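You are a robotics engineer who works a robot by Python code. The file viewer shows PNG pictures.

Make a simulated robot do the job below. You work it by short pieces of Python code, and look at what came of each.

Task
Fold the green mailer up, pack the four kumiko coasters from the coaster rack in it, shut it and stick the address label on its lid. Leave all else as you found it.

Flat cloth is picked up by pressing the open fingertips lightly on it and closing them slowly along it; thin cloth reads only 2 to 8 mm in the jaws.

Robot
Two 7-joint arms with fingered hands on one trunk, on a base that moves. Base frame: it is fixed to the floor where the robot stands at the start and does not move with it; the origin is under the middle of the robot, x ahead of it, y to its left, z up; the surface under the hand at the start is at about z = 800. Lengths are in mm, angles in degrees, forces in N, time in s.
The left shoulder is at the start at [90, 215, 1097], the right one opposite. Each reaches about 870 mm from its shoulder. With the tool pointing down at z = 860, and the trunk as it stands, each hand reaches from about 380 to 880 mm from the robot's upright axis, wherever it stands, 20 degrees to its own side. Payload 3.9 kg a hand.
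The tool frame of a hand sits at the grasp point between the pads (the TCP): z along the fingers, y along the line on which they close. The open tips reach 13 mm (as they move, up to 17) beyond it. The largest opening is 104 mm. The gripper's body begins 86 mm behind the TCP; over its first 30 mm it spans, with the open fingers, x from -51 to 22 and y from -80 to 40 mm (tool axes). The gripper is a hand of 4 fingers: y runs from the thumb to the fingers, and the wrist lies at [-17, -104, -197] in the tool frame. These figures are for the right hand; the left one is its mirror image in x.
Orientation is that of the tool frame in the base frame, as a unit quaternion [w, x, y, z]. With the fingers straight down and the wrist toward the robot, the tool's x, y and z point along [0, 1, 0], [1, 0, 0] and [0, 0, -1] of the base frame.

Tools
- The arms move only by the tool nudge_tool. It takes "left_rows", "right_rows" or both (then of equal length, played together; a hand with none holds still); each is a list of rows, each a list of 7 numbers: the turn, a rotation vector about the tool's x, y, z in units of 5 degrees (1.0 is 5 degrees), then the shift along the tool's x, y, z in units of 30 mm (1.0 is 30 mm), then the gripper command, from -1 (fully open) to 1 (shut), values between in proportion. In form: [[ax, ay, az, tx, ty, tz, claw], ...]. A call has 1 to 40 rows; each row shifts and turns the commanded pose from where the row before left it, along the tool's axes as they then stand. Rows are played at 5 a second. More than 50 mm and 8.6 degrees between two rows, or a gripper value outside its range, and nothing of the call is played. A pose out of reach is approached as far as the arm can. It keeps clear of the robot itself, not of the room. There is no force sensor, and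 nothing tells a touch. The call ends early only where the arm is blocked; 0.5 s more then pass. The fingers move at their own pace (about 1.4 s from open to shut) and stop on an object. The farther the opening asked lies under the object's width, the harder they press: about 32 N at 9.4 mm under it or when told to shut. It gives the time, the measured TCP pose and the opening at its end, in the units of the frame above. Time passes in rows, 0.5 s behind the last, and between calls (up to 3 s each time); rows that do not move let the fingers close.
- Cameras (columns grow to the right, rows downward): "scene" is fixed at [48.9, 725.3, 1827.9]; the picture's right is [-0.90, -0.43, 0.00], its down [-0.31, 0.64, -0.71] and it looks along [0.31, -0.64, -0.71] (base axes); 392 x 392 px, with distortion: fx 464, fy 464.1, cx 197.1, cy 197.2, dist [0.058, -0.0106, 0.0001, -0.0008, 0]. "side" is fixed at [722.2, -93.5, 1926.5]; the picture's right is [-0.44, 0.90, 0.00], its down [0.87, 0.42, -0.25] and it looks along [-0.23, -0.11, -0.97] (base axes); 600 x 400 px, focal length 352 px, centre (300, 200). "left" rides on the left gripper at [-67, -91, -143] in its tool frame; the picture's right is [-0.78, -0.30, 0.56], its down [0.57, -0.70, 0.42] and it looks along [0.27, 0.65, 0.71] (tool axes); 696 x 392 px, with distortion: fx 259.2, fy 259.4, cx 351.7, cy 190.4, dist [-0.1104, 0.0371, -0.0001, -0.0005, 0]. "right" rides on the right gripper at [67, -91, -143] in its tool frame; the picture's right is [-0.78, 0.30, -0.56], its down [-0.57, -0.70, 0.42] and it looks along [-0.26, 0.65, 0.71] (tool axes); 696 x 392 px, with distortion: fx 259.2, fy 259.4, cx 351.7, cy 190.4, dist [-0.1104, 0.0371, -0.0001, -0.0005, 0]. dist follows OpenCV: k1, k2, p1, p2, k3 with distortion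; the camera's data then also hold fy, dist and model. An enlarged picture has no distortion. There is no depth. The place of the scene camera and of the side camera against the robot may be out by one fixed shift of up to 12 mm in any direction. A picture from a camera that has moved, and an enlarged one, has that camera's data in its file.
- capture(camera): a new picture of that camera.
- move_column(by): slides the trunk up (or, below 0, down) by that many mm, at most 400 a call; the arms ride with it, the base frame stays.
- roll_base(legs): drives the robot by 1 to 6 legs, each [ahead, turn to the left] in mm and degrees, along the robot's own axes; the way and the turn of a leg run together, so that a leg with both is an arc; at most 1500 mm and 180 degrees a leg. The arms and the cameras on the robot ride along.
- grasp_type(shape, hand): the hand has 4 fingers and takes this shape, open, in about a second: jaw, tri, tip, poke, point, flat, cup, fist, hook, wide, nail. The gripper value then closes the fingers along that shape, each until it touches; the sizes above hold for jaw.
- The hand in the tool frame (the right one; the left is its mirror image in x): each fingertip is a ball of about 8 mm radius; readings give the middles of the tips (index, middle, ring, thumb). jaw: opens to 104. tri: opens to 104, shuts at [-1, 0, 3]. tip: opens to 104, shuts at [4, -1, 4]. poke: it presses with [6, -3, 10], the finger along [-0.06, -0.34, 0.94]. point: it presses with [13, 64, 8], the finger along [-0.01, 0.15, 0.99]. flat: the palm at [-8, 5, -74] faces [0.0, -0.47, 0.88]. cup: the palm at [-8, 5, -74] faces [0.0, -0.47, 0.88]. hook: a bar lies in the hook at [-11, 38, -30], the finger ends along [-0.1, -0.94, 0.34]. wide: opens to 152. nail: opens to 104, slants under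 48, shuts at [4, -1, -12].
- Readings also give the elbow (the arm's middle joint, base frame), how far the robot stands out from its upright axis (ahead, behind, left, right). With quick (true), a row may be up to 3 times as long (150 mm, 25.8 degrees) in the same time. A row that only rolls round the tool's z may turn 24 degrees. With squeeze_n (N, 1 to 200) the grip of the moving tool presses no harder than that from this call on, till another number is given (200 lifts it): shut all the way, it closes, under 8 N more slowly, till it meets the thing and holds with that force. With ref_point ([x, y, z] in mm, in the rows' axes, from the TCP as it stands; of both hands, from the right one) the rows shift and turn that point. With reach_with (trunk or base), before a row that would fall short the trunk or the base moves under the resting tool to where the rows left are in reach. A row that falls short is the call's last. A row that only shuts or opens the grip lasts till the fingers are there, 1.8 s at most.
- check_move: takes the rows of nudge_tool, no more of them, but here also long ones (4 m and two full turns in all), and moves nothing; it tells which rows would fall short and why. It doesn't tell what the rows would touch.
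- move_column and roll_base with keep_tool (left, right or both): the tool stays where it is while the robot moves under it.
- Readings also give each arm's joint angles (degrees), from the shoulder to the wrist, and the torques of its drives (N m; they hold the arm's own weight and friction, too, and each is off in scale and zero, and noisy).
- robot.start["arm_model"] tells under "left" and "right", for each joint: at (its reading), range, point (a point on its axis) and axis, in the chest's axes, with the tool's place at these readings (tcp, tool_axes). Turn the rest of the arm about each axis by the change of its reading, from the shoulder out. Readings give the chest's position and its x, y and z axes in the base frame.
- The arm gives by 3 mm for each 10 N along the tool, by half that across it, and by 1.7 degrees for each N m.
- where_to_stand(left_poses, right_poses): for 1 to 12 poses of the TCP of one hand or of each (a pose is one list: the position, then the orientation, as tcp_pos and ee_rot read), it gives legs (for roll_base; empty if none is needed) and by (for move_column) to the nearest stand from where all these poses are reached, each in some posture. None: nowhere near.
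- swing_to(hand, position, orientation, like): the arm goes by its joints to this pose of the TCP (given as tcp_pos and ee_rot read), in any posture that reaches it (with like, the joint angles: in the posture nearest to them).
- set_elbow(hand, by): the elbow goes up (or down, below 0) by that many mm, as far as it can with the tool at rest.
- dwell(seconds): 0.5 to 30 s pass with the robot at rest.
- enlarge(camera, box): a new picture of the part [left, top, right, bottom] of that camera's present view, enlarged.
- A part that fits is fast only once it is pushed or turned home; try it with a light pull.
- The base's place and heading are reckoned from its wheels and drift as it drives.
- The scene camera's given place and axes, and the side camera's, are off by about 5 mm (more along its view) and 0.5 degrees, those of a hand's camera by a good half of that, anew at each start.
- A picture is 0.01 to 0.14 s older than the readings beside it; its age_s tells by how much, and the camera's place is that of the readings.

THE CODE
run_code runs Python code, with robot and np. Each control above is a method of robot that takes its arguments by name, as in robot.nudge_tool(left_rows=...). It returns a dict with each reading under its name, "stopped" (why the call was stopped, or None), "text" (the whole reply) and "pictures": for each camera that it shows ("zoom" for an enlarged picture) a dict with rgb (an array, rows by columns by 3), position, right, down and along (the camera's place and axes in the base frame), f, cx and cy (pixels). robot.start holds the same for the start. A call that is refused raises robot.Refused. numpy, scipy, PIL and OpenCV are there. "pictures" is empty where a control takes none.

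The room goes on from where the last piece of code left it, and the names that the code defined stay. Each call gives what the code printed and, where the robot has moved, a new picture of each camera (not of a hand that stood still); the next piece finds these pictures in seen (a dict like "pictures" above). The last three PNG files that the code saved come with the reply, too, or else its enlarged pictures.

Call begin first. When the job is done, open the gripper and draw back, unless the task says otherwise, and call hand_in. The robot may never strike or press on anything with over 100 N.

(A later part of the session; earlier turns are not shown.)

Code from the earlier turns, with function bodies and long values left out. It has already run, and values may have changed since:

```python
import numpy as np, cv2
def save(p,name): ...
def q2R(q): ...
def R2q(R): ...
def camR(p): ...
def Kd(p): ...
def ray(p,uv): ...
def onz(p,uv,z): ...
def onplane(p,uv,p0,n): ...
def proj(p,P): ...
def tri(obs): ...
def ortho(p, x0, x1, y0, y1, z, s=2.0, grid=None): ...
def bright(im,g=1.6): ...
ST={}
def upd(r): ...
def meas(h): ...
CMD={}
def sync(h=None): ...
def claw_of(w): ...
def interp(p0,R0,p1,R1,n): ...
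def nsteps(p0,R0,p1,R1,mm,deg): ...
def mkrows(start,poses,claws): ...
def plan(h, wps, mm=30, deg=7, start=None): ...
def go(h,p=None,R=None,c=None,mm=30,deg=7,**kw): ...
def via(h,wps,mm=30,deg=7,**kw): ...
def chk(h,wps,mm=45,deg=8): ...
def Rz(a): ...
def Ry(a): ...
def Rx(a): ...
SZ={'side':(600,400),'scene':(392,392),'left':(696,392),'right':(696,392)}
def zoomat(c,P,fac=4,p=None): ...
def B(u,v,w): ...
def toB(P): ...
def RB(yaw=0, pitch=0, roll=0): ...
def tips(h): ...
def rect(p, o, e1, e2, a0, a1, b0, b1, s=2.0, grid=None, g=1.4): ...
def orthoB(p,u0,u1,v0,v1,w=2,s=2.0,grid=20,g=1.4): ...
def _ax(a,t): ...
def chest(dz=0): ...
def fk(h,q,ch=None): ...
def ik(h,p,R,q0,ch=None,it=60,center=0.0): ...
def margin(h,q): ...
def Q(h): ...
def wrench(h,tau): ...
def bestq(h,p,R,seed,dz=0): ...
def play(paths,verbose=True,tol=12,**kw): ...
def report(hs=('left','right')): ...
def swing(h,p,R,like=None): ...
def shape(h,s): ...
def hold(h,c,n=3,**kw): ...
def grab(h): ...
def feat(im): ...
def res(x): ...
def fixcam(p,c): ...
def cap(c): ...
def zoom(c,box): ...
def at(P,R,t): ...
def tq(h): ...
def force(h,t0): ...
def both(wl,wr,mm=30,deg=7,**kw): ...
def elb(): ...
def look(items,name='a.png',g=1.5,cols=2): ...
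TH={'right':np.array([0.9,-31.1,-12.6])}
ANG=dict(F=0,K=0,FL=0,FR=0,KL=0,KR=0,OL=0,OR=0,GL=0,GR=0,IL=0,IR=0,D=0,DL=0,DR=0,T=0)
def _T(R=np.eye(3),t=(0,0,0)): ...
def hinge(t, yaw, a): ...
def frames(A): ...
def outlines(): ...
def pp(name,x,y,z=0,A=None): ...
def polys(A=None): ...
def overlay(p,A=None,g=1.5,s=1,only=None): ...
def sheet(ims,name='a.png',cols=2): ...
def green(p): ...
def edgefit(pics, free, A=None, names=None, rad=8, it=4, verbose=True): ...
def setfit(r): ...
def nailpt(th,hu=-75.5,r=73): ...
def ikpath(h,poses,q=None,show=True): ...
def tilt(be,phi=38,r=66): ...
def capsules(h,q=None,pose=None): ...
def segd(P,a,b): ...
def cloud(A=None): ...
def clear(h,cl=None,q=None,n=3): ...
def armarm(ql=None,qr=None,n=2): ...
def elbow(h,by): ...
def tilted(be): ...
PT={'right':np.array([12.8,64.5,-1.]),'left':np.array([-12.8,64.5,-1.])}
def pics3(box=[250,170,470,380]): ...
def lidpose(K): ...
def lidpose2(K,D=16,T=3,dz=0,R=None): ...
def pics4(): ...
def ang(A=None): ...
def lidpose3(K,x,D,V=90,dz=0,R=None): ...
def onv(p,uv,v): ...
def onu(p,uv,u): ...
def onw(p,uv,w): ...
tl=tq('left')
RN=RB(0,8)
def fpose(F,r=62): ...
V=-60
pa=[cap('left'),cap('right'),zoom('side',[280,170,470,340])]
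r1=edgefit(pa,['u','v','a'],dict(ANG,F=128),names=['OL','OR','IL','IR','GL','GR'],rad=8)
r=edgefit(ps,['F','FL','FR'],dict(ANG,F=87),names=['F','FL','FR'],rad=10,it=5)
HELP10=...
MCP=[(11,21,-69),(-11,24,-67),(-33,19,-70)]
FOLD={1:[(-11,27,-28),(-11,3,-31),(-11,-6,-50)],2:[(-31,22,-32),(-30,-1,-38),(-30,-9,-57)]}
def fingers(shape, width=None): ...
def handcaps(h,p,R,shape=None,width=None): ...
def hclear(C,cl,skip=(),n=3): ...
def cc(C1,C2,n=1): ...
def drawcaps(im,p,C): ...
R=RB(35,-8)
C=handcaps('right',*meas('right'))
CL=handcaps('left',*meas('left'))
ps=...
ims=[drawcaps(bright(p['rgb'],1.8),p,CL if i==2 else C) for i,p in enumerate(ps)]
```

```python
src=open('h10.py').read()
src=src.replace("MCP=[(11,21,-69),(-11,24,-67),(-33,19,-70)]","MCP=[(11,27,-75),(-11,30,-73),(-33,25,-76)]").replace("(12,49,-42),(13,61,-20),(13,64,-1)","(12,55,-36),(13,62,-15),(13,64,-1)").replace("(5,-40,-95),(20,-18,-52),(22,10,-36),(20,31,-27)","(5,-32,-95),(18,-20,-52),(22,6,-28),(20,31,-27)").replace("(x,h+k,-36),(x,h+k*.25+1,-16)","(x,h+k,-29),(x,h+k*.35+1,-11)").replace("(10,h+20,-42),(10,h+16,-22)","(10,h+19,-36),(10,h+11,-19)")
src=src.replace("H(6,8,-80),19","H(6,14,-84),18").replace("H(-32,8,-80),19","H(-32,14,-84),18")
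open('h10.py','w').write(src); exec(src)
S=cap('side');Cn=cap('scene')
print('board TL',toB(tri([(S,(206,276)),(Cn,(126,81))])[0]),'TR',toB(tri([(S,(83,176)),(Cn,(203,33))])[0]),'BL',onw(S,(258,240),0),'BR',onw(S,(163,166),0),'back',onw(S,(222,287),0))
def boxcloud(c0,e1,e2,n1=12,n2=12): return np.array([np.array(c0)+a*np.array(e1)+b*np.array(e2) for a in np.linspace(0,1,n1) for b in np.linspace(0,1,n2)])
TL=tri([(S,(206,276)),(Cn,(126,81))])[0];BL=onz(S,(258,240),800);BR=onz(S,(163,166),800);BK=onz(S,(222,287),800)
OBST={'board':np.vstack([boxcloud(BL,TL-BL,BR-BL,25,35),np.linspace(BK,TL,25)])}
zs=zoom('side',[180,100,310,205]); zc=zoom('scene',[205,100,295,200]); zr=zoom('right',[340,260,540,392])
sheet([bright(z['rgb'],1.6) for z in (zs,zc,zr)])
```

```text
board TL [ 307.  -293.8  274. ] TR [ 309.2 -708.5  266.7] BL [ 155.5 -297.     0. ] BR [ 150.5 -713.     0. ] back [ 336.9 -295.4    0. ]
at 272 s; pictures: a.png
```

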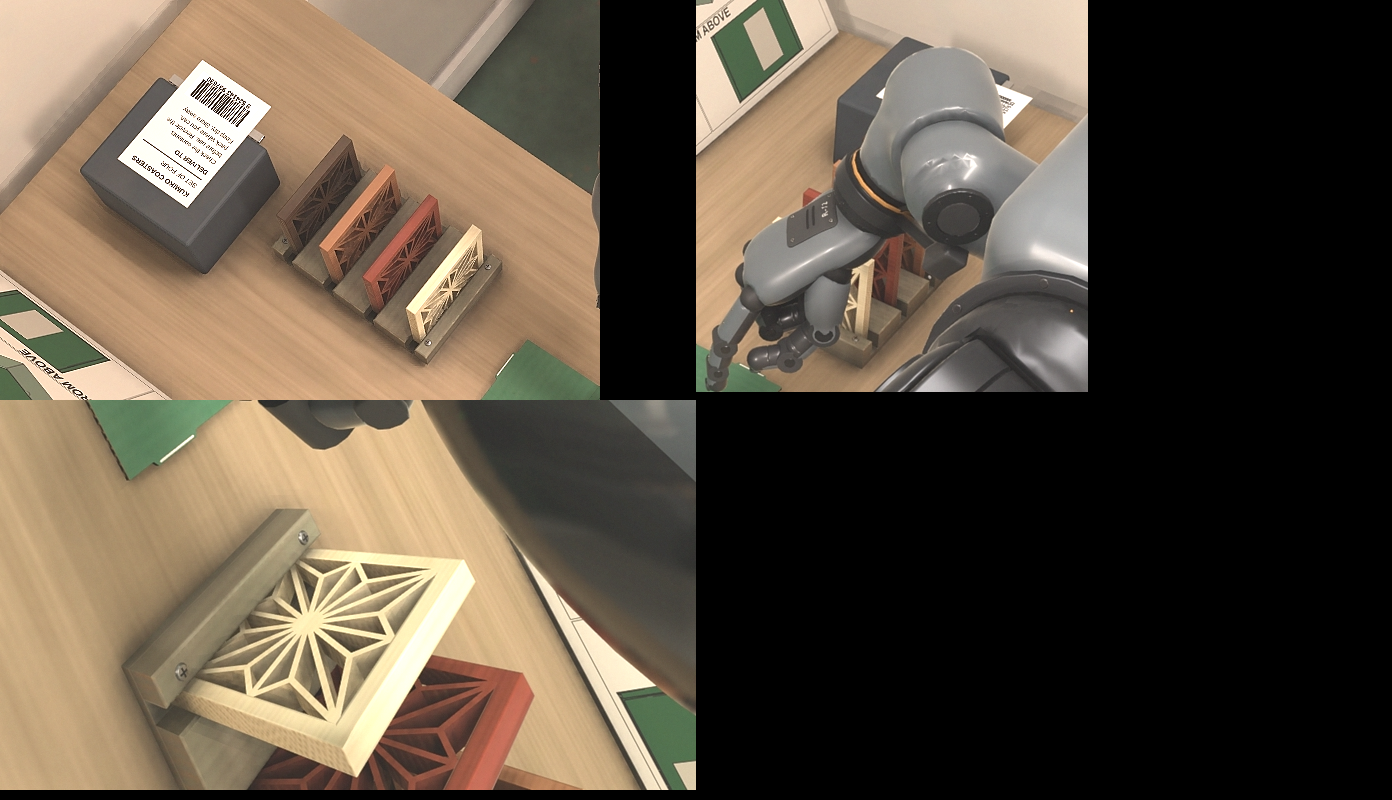

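```python
for a,b in [((483,231),(343,347)),((474,225),(357,377)),((418,311),(462,160)),((408,305),(475,176))]:
    P,e=tri([(zs,a),(zr,b)]);print(toB(P),np.round(e,1))
print(onw(zs,(500,262),20),onw(zs,(425,358),20),onw(zs,(273,245),20))
OBST['rack']=np.vstack([boxcloud(B(-100,v,0),B(100,0,0)-B(0,0,0),[0,0,100],10,10) for v in (-342,-388,-434,-480)]+[boxcloud(B(-110,-328,22),B(125,0,0)-B(0,0,0),B(0,-20,0)-B(0,0,0),10,3)])
def world(A=None):
    cl=cloud(A)
    for k,P in OBST.items(): cl[k]=toB(P)
    return cl
def earpose(h,nm,a,yaw,pi,x=48,y=42,A=None):
    A=dict(A or ANG);A[nm]=a; g=np.sign(outlines()[nm][3][1])
    P=pp(nm,x,g*y,-9.5,A);R=RB(yaw,pi)
    return at(B(*P),R,PT[h]),R,A,P
CL=handcaps('left',*meas('left'))
for nm,A0 in (('FR',dict(ANG,F=92)),('KR',dict(ANG,K=92,FR=88))):
    for a in (-5,30,60,90,110,132):
        o=[]
        for yaw in range(30,121,15):
            p,R,A,P=earpose('right',nm,a,yaw,-8,A=A0); C=handcaps('right',p,R,'point')
            c=min(hclear(C,world(A),skip=[('I2',nm),('I1',nm)],n=1)+cc(C,CL));o.append((yaw,)+c)
        print(nm,a,P.round(),' '.join('%d:%d(%s-%s)'%t for t in o))
```

```text
[-100.3 -346.8   96. ] [0.6 0.6]
[-100.3 -356.    95.7] [0.7 0.7]
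[ -13.4 -346.3   96.9] [0.3 0.3]
[ -12.  -354.7   97.7] [1.3 1.3]
[-108.6 -336.1   20. ] [  -0.4 -335.4   20. ] [  -2.4 -505.2   20. ]
FR -5 [ -89. -165.   44.] 30:3(I0-FR) 45:3(I0-FR) 60:2(I0-FR) 75:1(I0-FR) 90:0(I0-FR) 105:-1(I0-FR) 120:-2(I0-FR)
FR 30 [ -60. -164.   43.] 30:4(I0-FR) 45:4(I0-FR) 60:3(I0-FR) 75:3(I0-FR) 90:2(I0-FR) 105:1(I0-FR) 120:0(I0-FR)
FR 60 [ -39. -150.   42.] 30:3(I0-FR) 45:4(I0-FR) 60:4(I0-FR) 75:3(I0-FR) 90:3(I0-FR) 105:2(I0-FR) 120:2(I0-FR)
FR 90 [ -27. -127.   42.] 30:2(I0-FR) 45:2(I0-FR) 60:3(I0-FR) 75:3(I0-FR) 90:3(I0-FR) 105:3(I0-FR) 120:0(fl-DR)
FR 110 [ -27. -110.   42.] 30:-3(T2-FR) 45:1(I0-FR) 60:2(I0-FR) 75:2(I0-FR) 90:3(I0-FR) 105:3(I0-FR) 120:-11(fl-DR)
FR 132 [-33. -93.  42.] 30:-9(T2-F) 45:-7(T2-FR) 60:0(I0-FR) 75:1(I0-FR) 90:2(I0-FR) 105:2(I0-FR) 120:-10(fl-DR)
KR -5 [  89. -165.   44.] 30:-3(b1-DR) 45:-1(I0-KR) 60:0(I0-KR) 75:1(I0-KR) 90:1(I0-KR) 105:2(I0-KR) 120:3(I0-KR)
KR 30 [  60. -164.   43.] 30:0(I0-KR) 45:1(I0-KR) 60:1(I0-KR) 75:2(I0-KR) 90:3(I0-KR) 105:4(I0-KR) 120:4(I0-KR)
KR 60 [  39. -150.   42.] 30:1(I0-KR) 45:2(I0-KR) 60:3(I0-KR) 75:3(I0-KR) 90:-2(M0-DR) 105:-7(M0-DR) 120:-11(b1-DR)
KR 90 [  27. -127.   42.] 30:2(I0-KR) 45:3(I0-KR) 60:-1(b2-DR) 75:-14(b2-DR) 90:-10(b2-DR) 105:-10(b1-DR) 120:-16(b1-DR)
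KR 110 [  27. -110.   42.] 30:-2(T1-FR) 45:3(I0-KR) 60:-3(b2-DR) 75:-16(b2-DR) 90:-10(R0-DR) 105:-17(b1-DR) 120:-17(b1-DR)
KR 132 [ 33. -93.  42.] 30:-2(T1-FR) 45:-1(T1-FR) 60:-9(b2-DR) 75:-19(b2-DR) 90:-9(b1-DR) 105:-18(T0-DR) 120:-17(b1-DR)
at 272 s; pictures: none, as the robot has not moved
```

```python
OBST['printer']=boxcloud(B(-110,-545,80),B(130,0,0)-B(0,0,0),B(0,-130,0)-B(0,0,0))
def armcheck(h,W,A=None,q=None):
    q=Q(h) if q is None else q;worst=[];mm=999
    cl=world(A)
    for wp in W:
        q,e=ik(h,wp[0],wp[1],q,None,50,0.1);mm=min(mm,margin(h,q) if e<1 else -e)
        C={k:v for k,v in capsules(h,q).items() if k in('upper','fore0','fore','wr')}
        worst+=hclear({k:v for k,v in C.items()},cl,n=1)
    print('arm',h,'margin',round(mm),sorted(worst)[:2]);return q
def run(h,W,A=None,**kw):
    armcheck(h,W,A)
    t=chk(h,W)
    if not t.startswith('every'): print(t); raise RuntimeError('not in reach')
    return via(h,W,**kw)
A0=dict(ANG,F=91)
sw=lambda a: earpose('right','FR',a,np.interp(a,[0,130],[72,90]),-8,x=50,A=A0)[:2]
p,R=sw(-12)
W=[(p+[0,0,62],R),(p,R)]+[sw(a) for a in (0,15,30,45,60,75,90,105,118,130)]
run('right',W,mm=8); elb(); print(force('left',tl))
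pa=[cap('left'),cap('right'),zoom('side',[280,170,420,280])]
W=[sw(a) for a in (118,105,90,75)]; W.append((W[-1][0]+[0,0,70],))
via('right',W,mm=10)
ps=[cap('left'),cap('right'),zoom('side',[280,170,420,280])]
sheet([overlay(p,dict(ANG,FR=130)) for p in pa]+[overlay(p,dict(ANG,FR=88)) for p in ps],cols=3)
```

```text
arm right margin 5 [(72, 'wr', 'DR'), (77, 'wr', 'DR')]
  right B [ -18.5 -157.3   50. ] err [ 0.4 -0.4 -0.7] rot [ 0.1  0.3 -0.1] w 0.0 q [16, 14, -30, 108, 44, -92, -44]
  elbows [-284.  301.  269.] [-295. -399.  177.]
[ 0.5  1.5 16.9]
  right B [ -25.2 -205.8  119.7] err [ 0.8 -0.9 -1. ] rot [ 0.3  0.  -0.1] w 0.0 q [14, 17, -22, 120, 46, -102, -36]
at 283 s; pictures: scene, right, side
```

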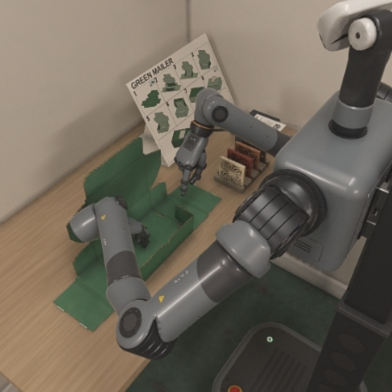

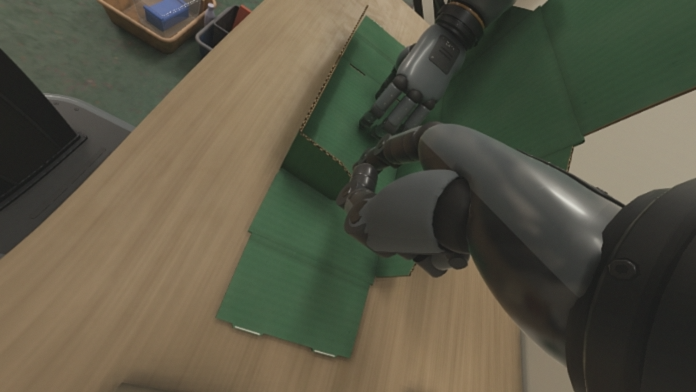

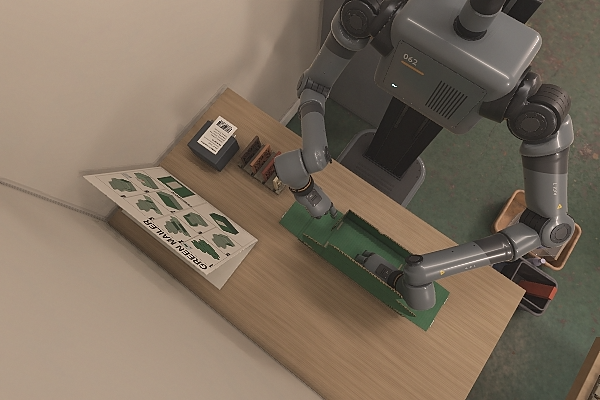

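```python
sheet([overlay(pa[0],dict(ANG,FR=130)),overlay(pa[1],dict(ANG,FR=130)),overlay(pa[2],dict(ANG,FR=130))]+[overlay(p,dict(ANG,FR=88)) for p in ps])
```

```text
at 283 s; pictures: a.png
```

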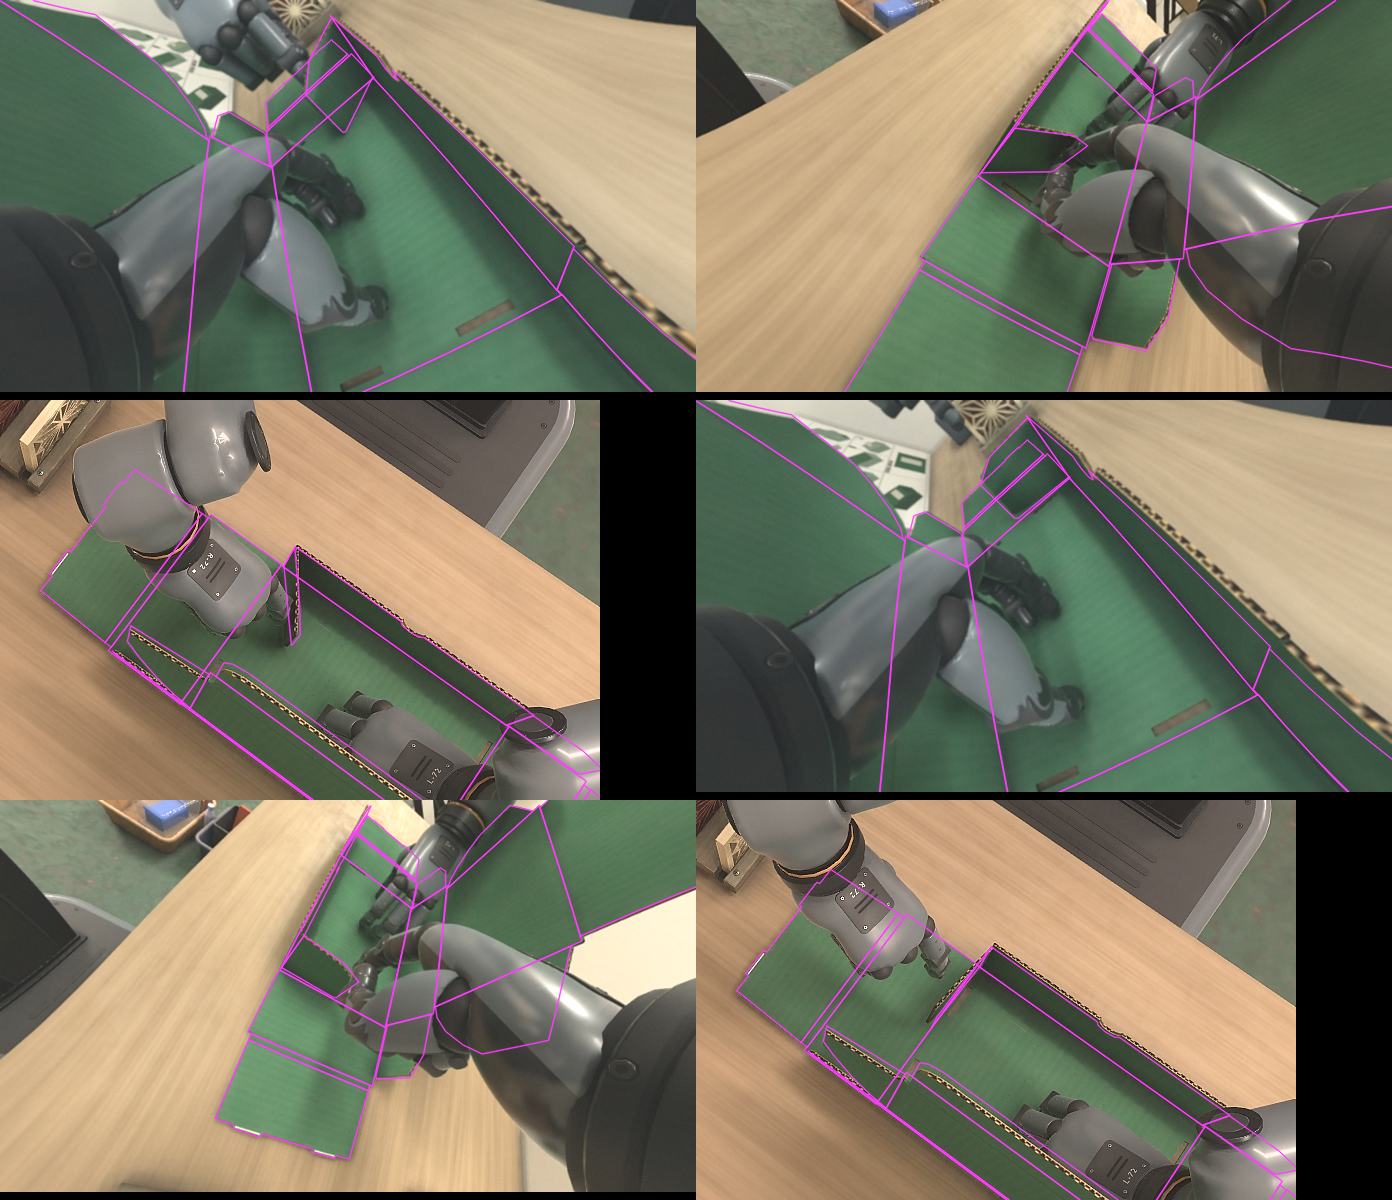

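```python
def rim(box=(-110,110,-200,200),w=75,s=3,cams=('side',),g=1.7):
    o=[]
    for c in cams:
        p=cap(c); 
        if c in('side','scene'):
            uv=proj(p,[B(u,v,w) for u in box[:2] for v in box[2:]]);W,H=SZ[c]
            p=zoom(c,[max(0,uv[:,0].min()),max(0,uv[:,1].min()),min(W,uv[:,0].max()),min(H,uv[:,1].max())])
        im=orthoB(p,*box,w,s,20,g)
        for v in (117.7,-117.7): cv2.line(im,(int((box[3]-v)*s),int((box[1]-76.8)*s)),(int((box[3]-v)*s),int((box[1]+76.8)*s)),(255,0,255),1)
        for u in (76.8,-76.8): cv2.line(im,(int((box[3]-117.7)*s),int((box[1]-u)*s)),(int((box[3]+117.7)*s),int((box[1]-u)*s)),(255,0,255),1)
        o.append(im)
    return o
sheet(rim((-100,100,-170,-30),73,4.5,('side','right')))
```

```text
at 283 s; pictures: a.png
```

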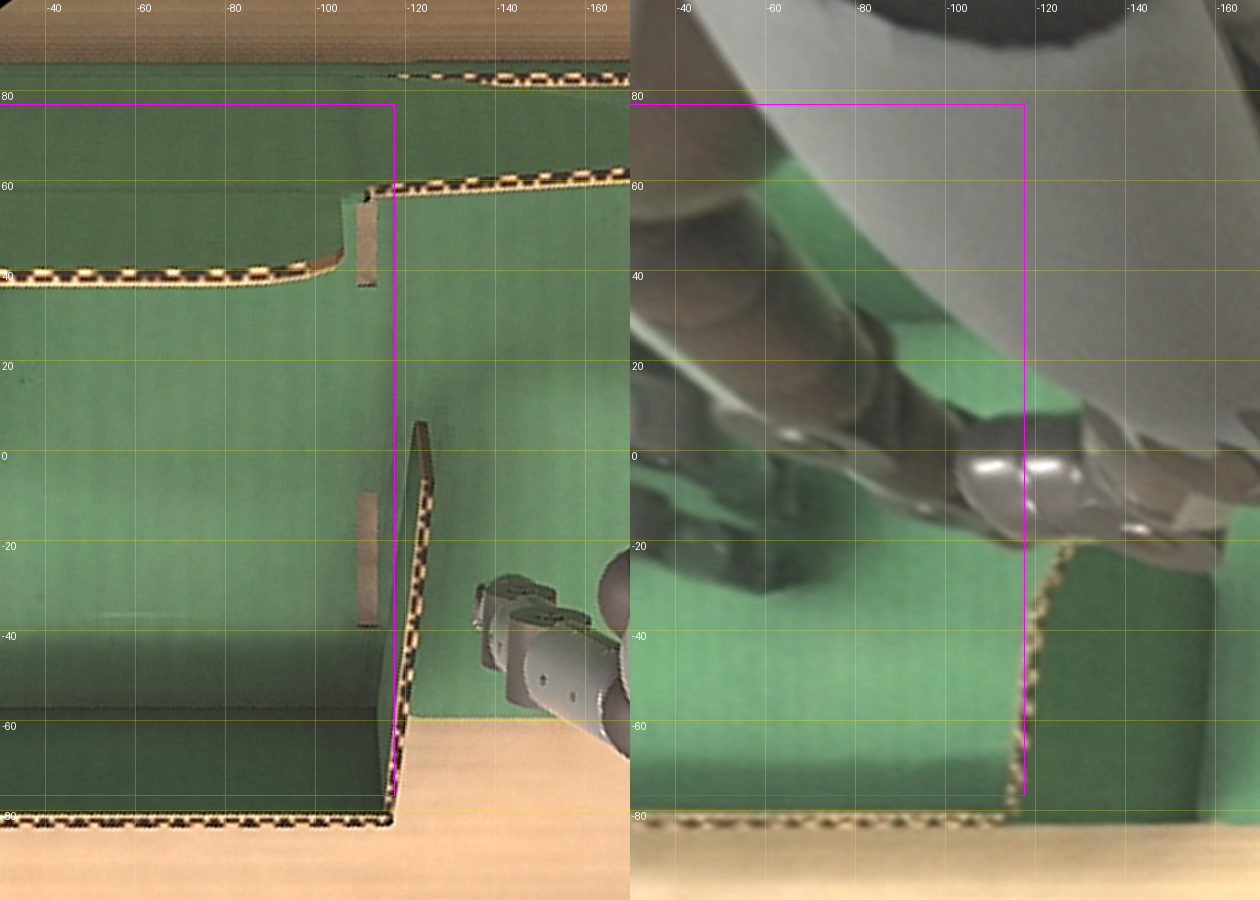

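```python
ANG.update(F=88,K=85,D=9.3)
W=[sw(72)]+[sw(a) for a in (90,105,118,128,138)]+[sw(a) for a in (125,110,95,78)]; W.append((W[-1][0]+[0,0,45],))
via('right',W,mm=9); ANG['FR']=90
A1=dict(ANG,K=90)
sk=lambda a: earpose('right','KR',a,np.interp(a,[-10,30,60,90,138],[85,75,60,48,45]),-8,x=50,y=46,A=A1 if a>5 else ANG)[:2]
# way round the ear's tip and behind it
R=sk(-14)[1]
Wa=[(at(B(20,-215,90),R,PT['right']),R),(at(B(95,-215,60),R,PT['right']),R),(at(B(106,-190,48),R,PT['right']),R),sk(-14)]
for p,R in Wa+[sk(a) for a in (30,60,90,138)]:
    C=handcaps('right',p,R,'point'); print(toB(p+R@PT['right']).round(),hclear(C,world(dict(ANG,KR=0)),n=3))
armcheck('right',Wa+[sk(a) for a in (30,60,90,138)])
```

```text
right B [ -23.5 -203.9   94.2] err [ 0.9 -1.4 -1.5] rot [ 0.2 -0.  -0.2] w 95.8 q [12, 17, -23, 118, 44, -98, -39]
[  20. -215.   90.] [(53, 'T0', 'rack'), (60, 'R0', 'DR'), (60, 'T1', 'rack')]
[  95. -215.   60.] [(19, 'I2', 'KR'), (21, 'I1', 'KR'), (37, 'I0', 'KR')]
[ 106. -190.   48.] [(13, 'I1', 'KR'), (14, 'I2', 'KR'), (22, 'I0', 'KR')]
[ 102. -164.   45.] [(8, 'I1', 'KR'), (9, 'I0', 'KR'), (9, 'T2', 'KR')]
[  60. -166.   48.] [(11, 'I1', 'KR'), (12, 'I2', 'KR'), (13, 'M0', 'KR')]
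[  38. -151.   48.] [(18, 'b2', 'DR'), (19, 'R0', 'DR'), (24, 'M0', 'DR')]
[  27. -127.   48.] [(22, 'T2', 'FR'), (23, 'I1', 'FR'), (25, 'I2', 'FR')]
[ 36. -87.  48.] [(4, 'T1', 'FR'), (8, 'T2', 'FR'), (19, 'R0', 'DR')]
arm right margin 25 [(81, 'fore', 'DR'), (95, 'wr', 'DR')]
at 289 s; pictures: scene, right, side
```

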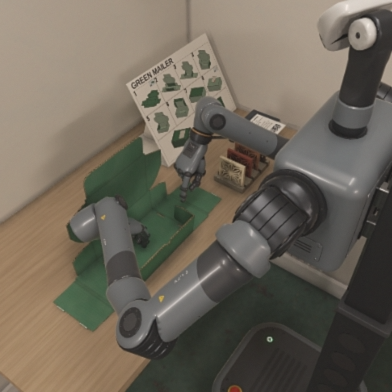

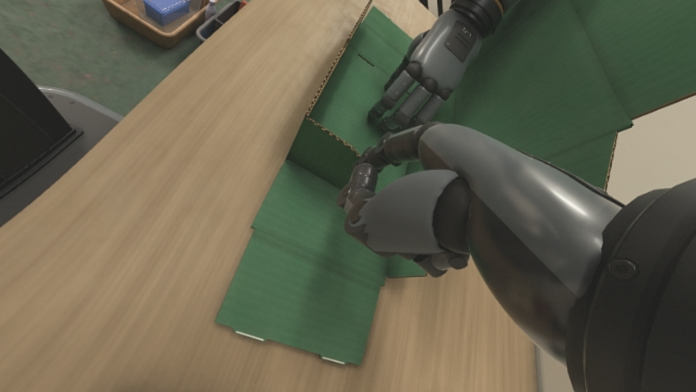

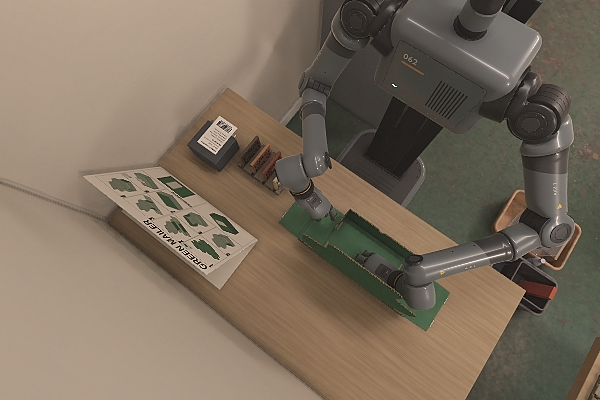

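```python
run('right',Wa,mm=15)
via('right',[sk(a) for a in (0,15,30,45,60)],mm=8)
p1=[cap('right'),zoom('side',[280,170,420,280])]
via('right',[sk(a) for a in (75,90,105,118,128,138)],mm=8); print(force('left',tl))
p2=[cap('right'),zoom('side',[280,170,420,280])]
W=[sk(a) for a in (125,110,95,78)]; W.append((W[-1][0]+B(-10,-25,45)-B(0,0,0),)); W.append((B(-30,-240,120),RB(60,-5)))
via('right',W,mm=10)
sheet([bright(p['rgb']) for p in p1+p2],'b.png')
sheet(rim((-100,100,-170,-30),73,4.5,('side','right')))
```

```text
arm right margin 31 [(81, 'fore', 'DR'), (102, 'fore', 'DR')]
  right B [ 107.4 -232.6   52.5] err [-1.8 -3.8 -1. ] rot [ 0.1  0.1 -0.3] w 95.8 q [32, 16, -20, 82, 51, -89, -54]
  right B [  18.1 -214.7   53.8] err [ 0.7 -2.  -1.7] rot [-0.2  0.1 -0.5] w 95.8 q [10, 13, -23, 110, 31, -88, -26]
  right B [  -0.2 -143.1   54.4] err [-0.2 -1.9 -1.1] rot [ 0.2  0.2 -0.3] w 95.8 q [12, 14, -37, 111, 19, -82, 2]
[ 0.4  1.3 16.6]
  right B [ -30.5 -241.2  119.7] err [-0.5 -1.2 -0.3] rot [-0.1  0.2 -0.3] w 0.0 q [6, 27, -21, 129, 42, -90, -16]
at 304 s; pictures: scene, right, side, b.png, a.png
```

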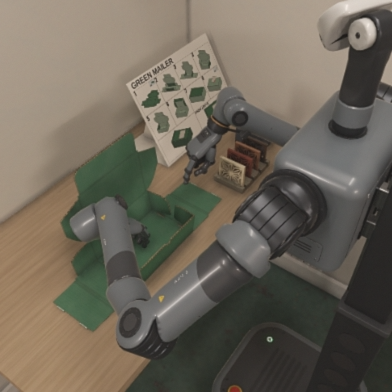

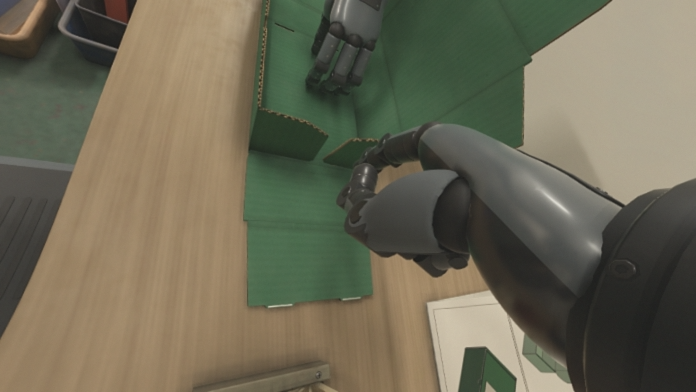

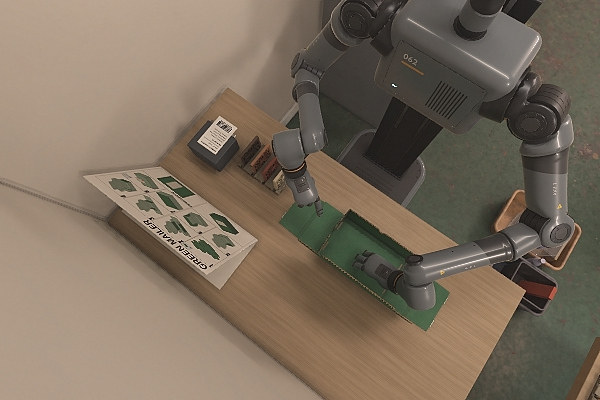

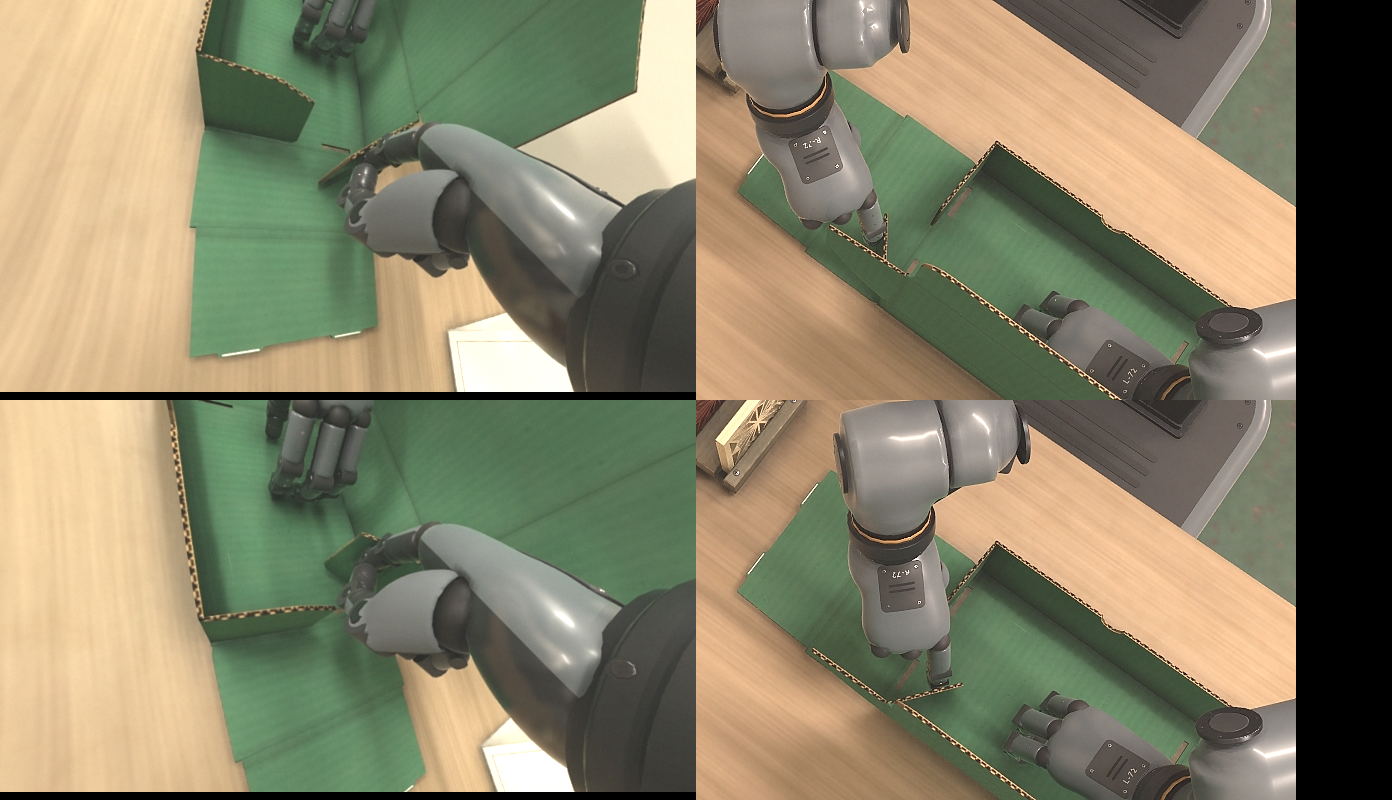

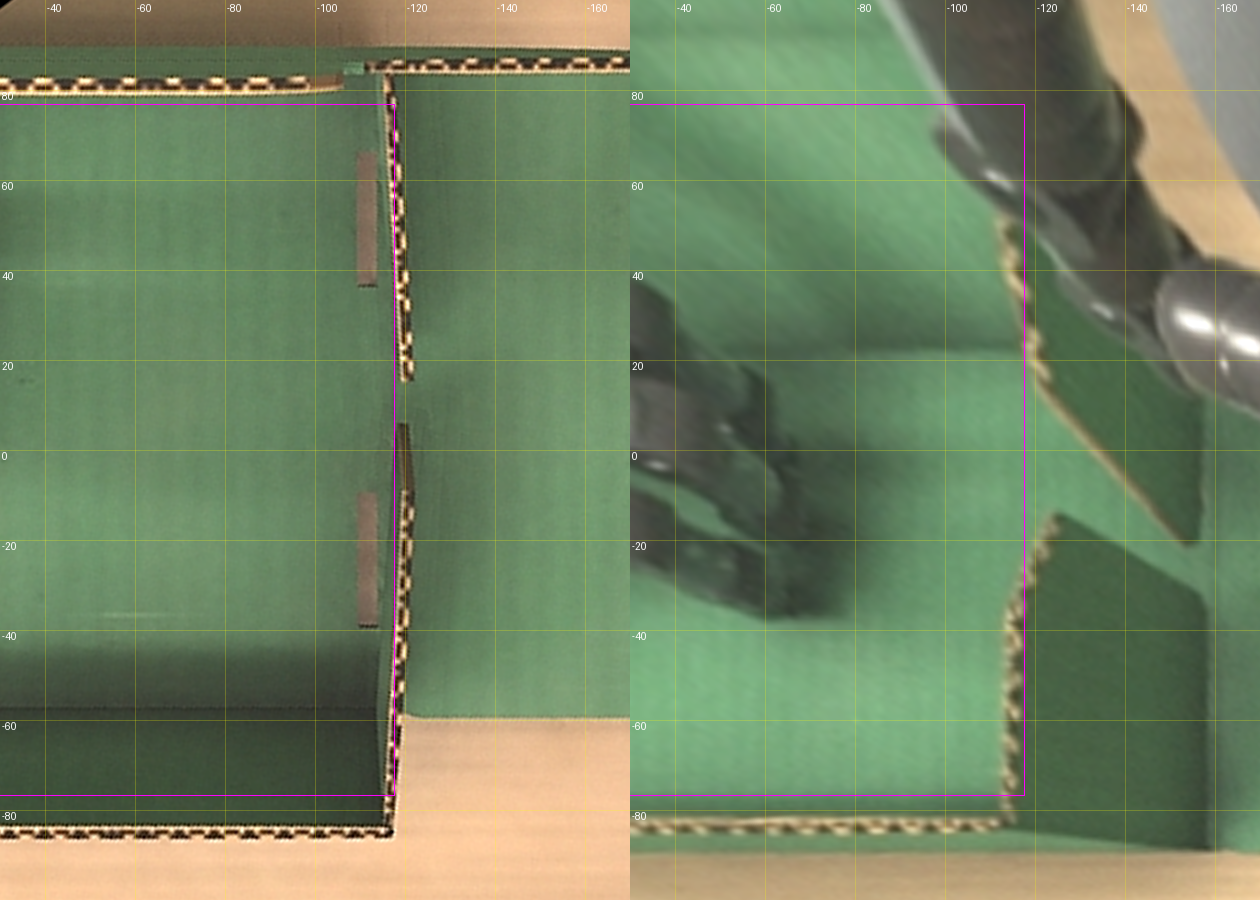

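```python
via('left',[(B(5,45,40),),(B(0,50,115),),(B(-30,200,130),RB(-70,-5))],mm=20)
shape('left','point'); shape('right','jaw'); hold('right',-0.1,3,verbose=False)
ANG.update(F=86,K=85,D=-2,FR=87,KR=87)
ps=pics4()
setfit(edgefit(ps,['u','v','a','F','K','D','T'],rad=8)); ang()
sheet([overlay(p) for p in ps])
RR=RB(90)
W=[(B(0,-140,120),RR),(B(5,-42,110),RR),(B(5,-42,20),RR)]
for p,R in W: print(hclear(handcaps('right',p,R),world()))
armcheck('right',W)
```

```text
left B [-31.6 199.4 131.4] err [-1.6 -0.6  1.4] rot [-0.2  0.2  0.2] w 55.9 q [-2, 77, -6, 119, 97, -66, -46]
fit {'u': -0.4, 'v': -0.5, 'a': 0.2, 'F': -0.1, 'K': -3.0, 'D': 3.9, 'T': 5.6} n [94, 82, 132, 258] med 0.52
{'F': 85.9, 'K': 82.0, 'FL': -1.0, 'FR': 87.0, 'KL': 0.0, 'KR': 87.0, 'OL': 0.0, 'OR': 0.0, 'GL': 0.0, 'GR': 0.0, 'IL': 0.0, 'IR': 0.0, 'D': 1.9, 'DL': 0.0, 'DR': 0.0, 'T': 4.3} [540.   34.3 800. ] -10.71
[(36, 'R2', 'KR'), (39, 'M2', 'KR'), (41, 'I2', 'FR')]
[(43, 'R1', 'D'), (43, 'b2', 'D'), (43, 'fl', 'T')]
[(5, 'M2', 'B'), (6, 'I2', 'B'), (7, 'T2', 'B')]
arm right margin 31 [(37, 'wr', 'DR'), (54, 'wr', 'T')]
at 313 s; pictures: scene, right, left, side, a.png
```

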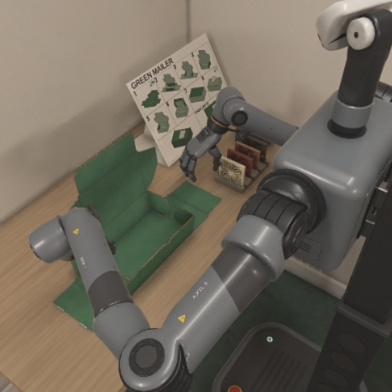

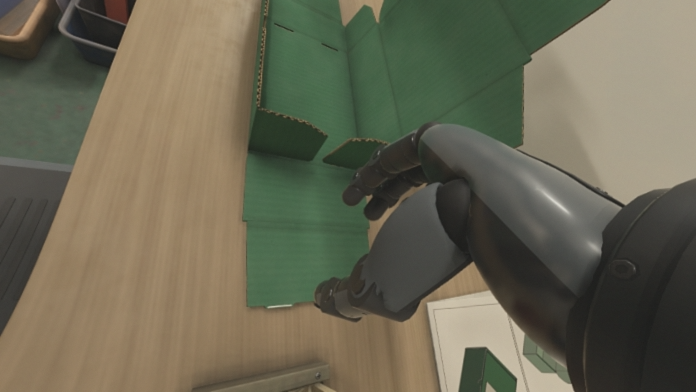

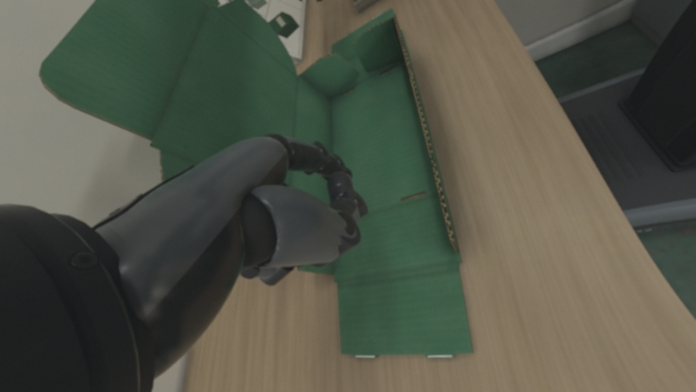

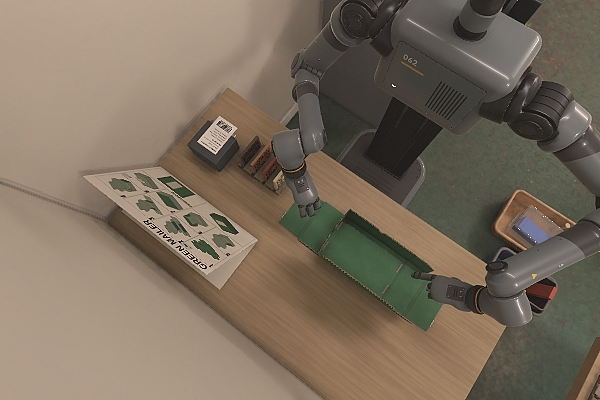

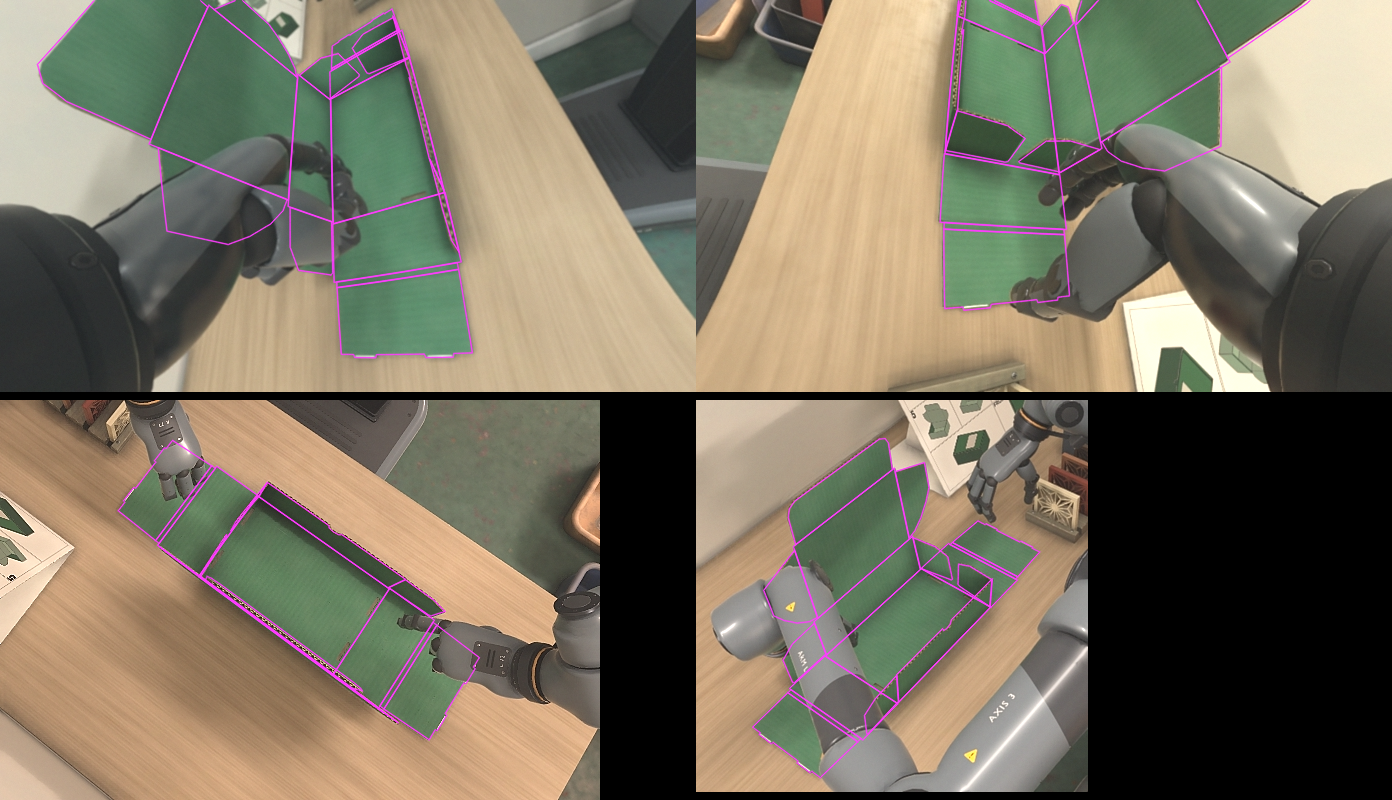

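```python
run('right',W,mm=20); tr=tq('right')
go('right',B(5,-42,7),mm=4); print(force('right',tr))
A0=dict(ANG,F=90)
swl=lambda a: earpose('left','FL',a,-np.interp(a,[0,130],[72,90]),-8,x=50,A=A0 if a>5 else ANG)[:2]
p,R=swl(-14)
W=[(p+[0,0,70],R),(p,R)]+[swl(a) for a in (0,15,30,45,60,75,90,105,118,130,140)]
CR=handcaps('right',*meas('right')); print(cc(handcaps('left',*W[-1]),CR))
run('left',W,mm=8); print(force('right',tr))
p2=[cap('left'),cap('right')]
W=[swl(a) for a in (125,110,95,78)]; W.append((W[-1][0]+[0,0,50],))
via('left',W,mm=10); ANG['FL']=88
A1=dict(ANG,K=89)
skl=lambda a: earpose('left','KL',a,-np.interp(a,[-10,30,60,90,138],[85,75,60,48,45]),-8,x=50,y=46,A=A1 if a>5 else ANG)[:2]
R=skl(-14)[1]
Wa=[(at(B(20,215,90),R,PT['left']),R),(at(B(97,217,60),R,PT['left']),R),(at(B(108,190,48),R,PT['left']),R),skl(-14)]
armcheck('left',Wa+[skl(a) for a in (30,60,90,140)]); print(chk('left',Wa)); print(cc(handcaps('left',*skl(140)),CR))
sheet([bright(p['rgb']) for p in p2]+rim((-100,100,30,170),73,4,('side','right')))
```

```text
arm right margin 31 [(37, 'wr', 'DR'), (54, 'wr', 'T')]
  right B [  5.3 -43.7  19.1] err [ 0.3 -1.7 -0.9] rot [-0.2  0.4 -0.5] w 57.4 q [28, 13, -44, 92, 51, -72, -38]
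  right B [  5.4 -42.2  14.8] err [ 0.4 -0.2  7.8] rot [ 0.1 -0.  -0.3] w 57.1 q [28, 12, -44, 91, 52, -71, -39]
[-3.4 -4.  21.3]
[(70, 'I1', 'I0')]
arm left margin 16 [(91, 'wr', 'DL'), (92, 'wr', 'DL')]
  left B [-25.3 148.   52.3] err [-0.7 -1.5  0.8] rot [-0.3 -0.  -0. ] w 96.0 q [11, 63, -25, 112, 86, -72, -60]
[-0.2 -0.7 18.6]
  left B [-27.6 201.2 101.3] err [-2.4 -1.3 -0.2] rot [-0.2  0.2  0.2] w 0.0 q [6, 71, -14, 114, 94, -74, -58]
arm left margin 25 [(79, 'fore', 'DL'), (96, 'fore', 'DL')]
every row is in reach
left fingertips at the last pose, as now bent (base frame): [[671.0, 177.0, 843.0], [701.0, 236.0, 908.0], [720.0, 237.0, 914.0], [669.0, 207.0, 874.0]]
[(65, 'I1', 'R0')]
at 331 s; pictures: scene, right, left, side, a.png
```

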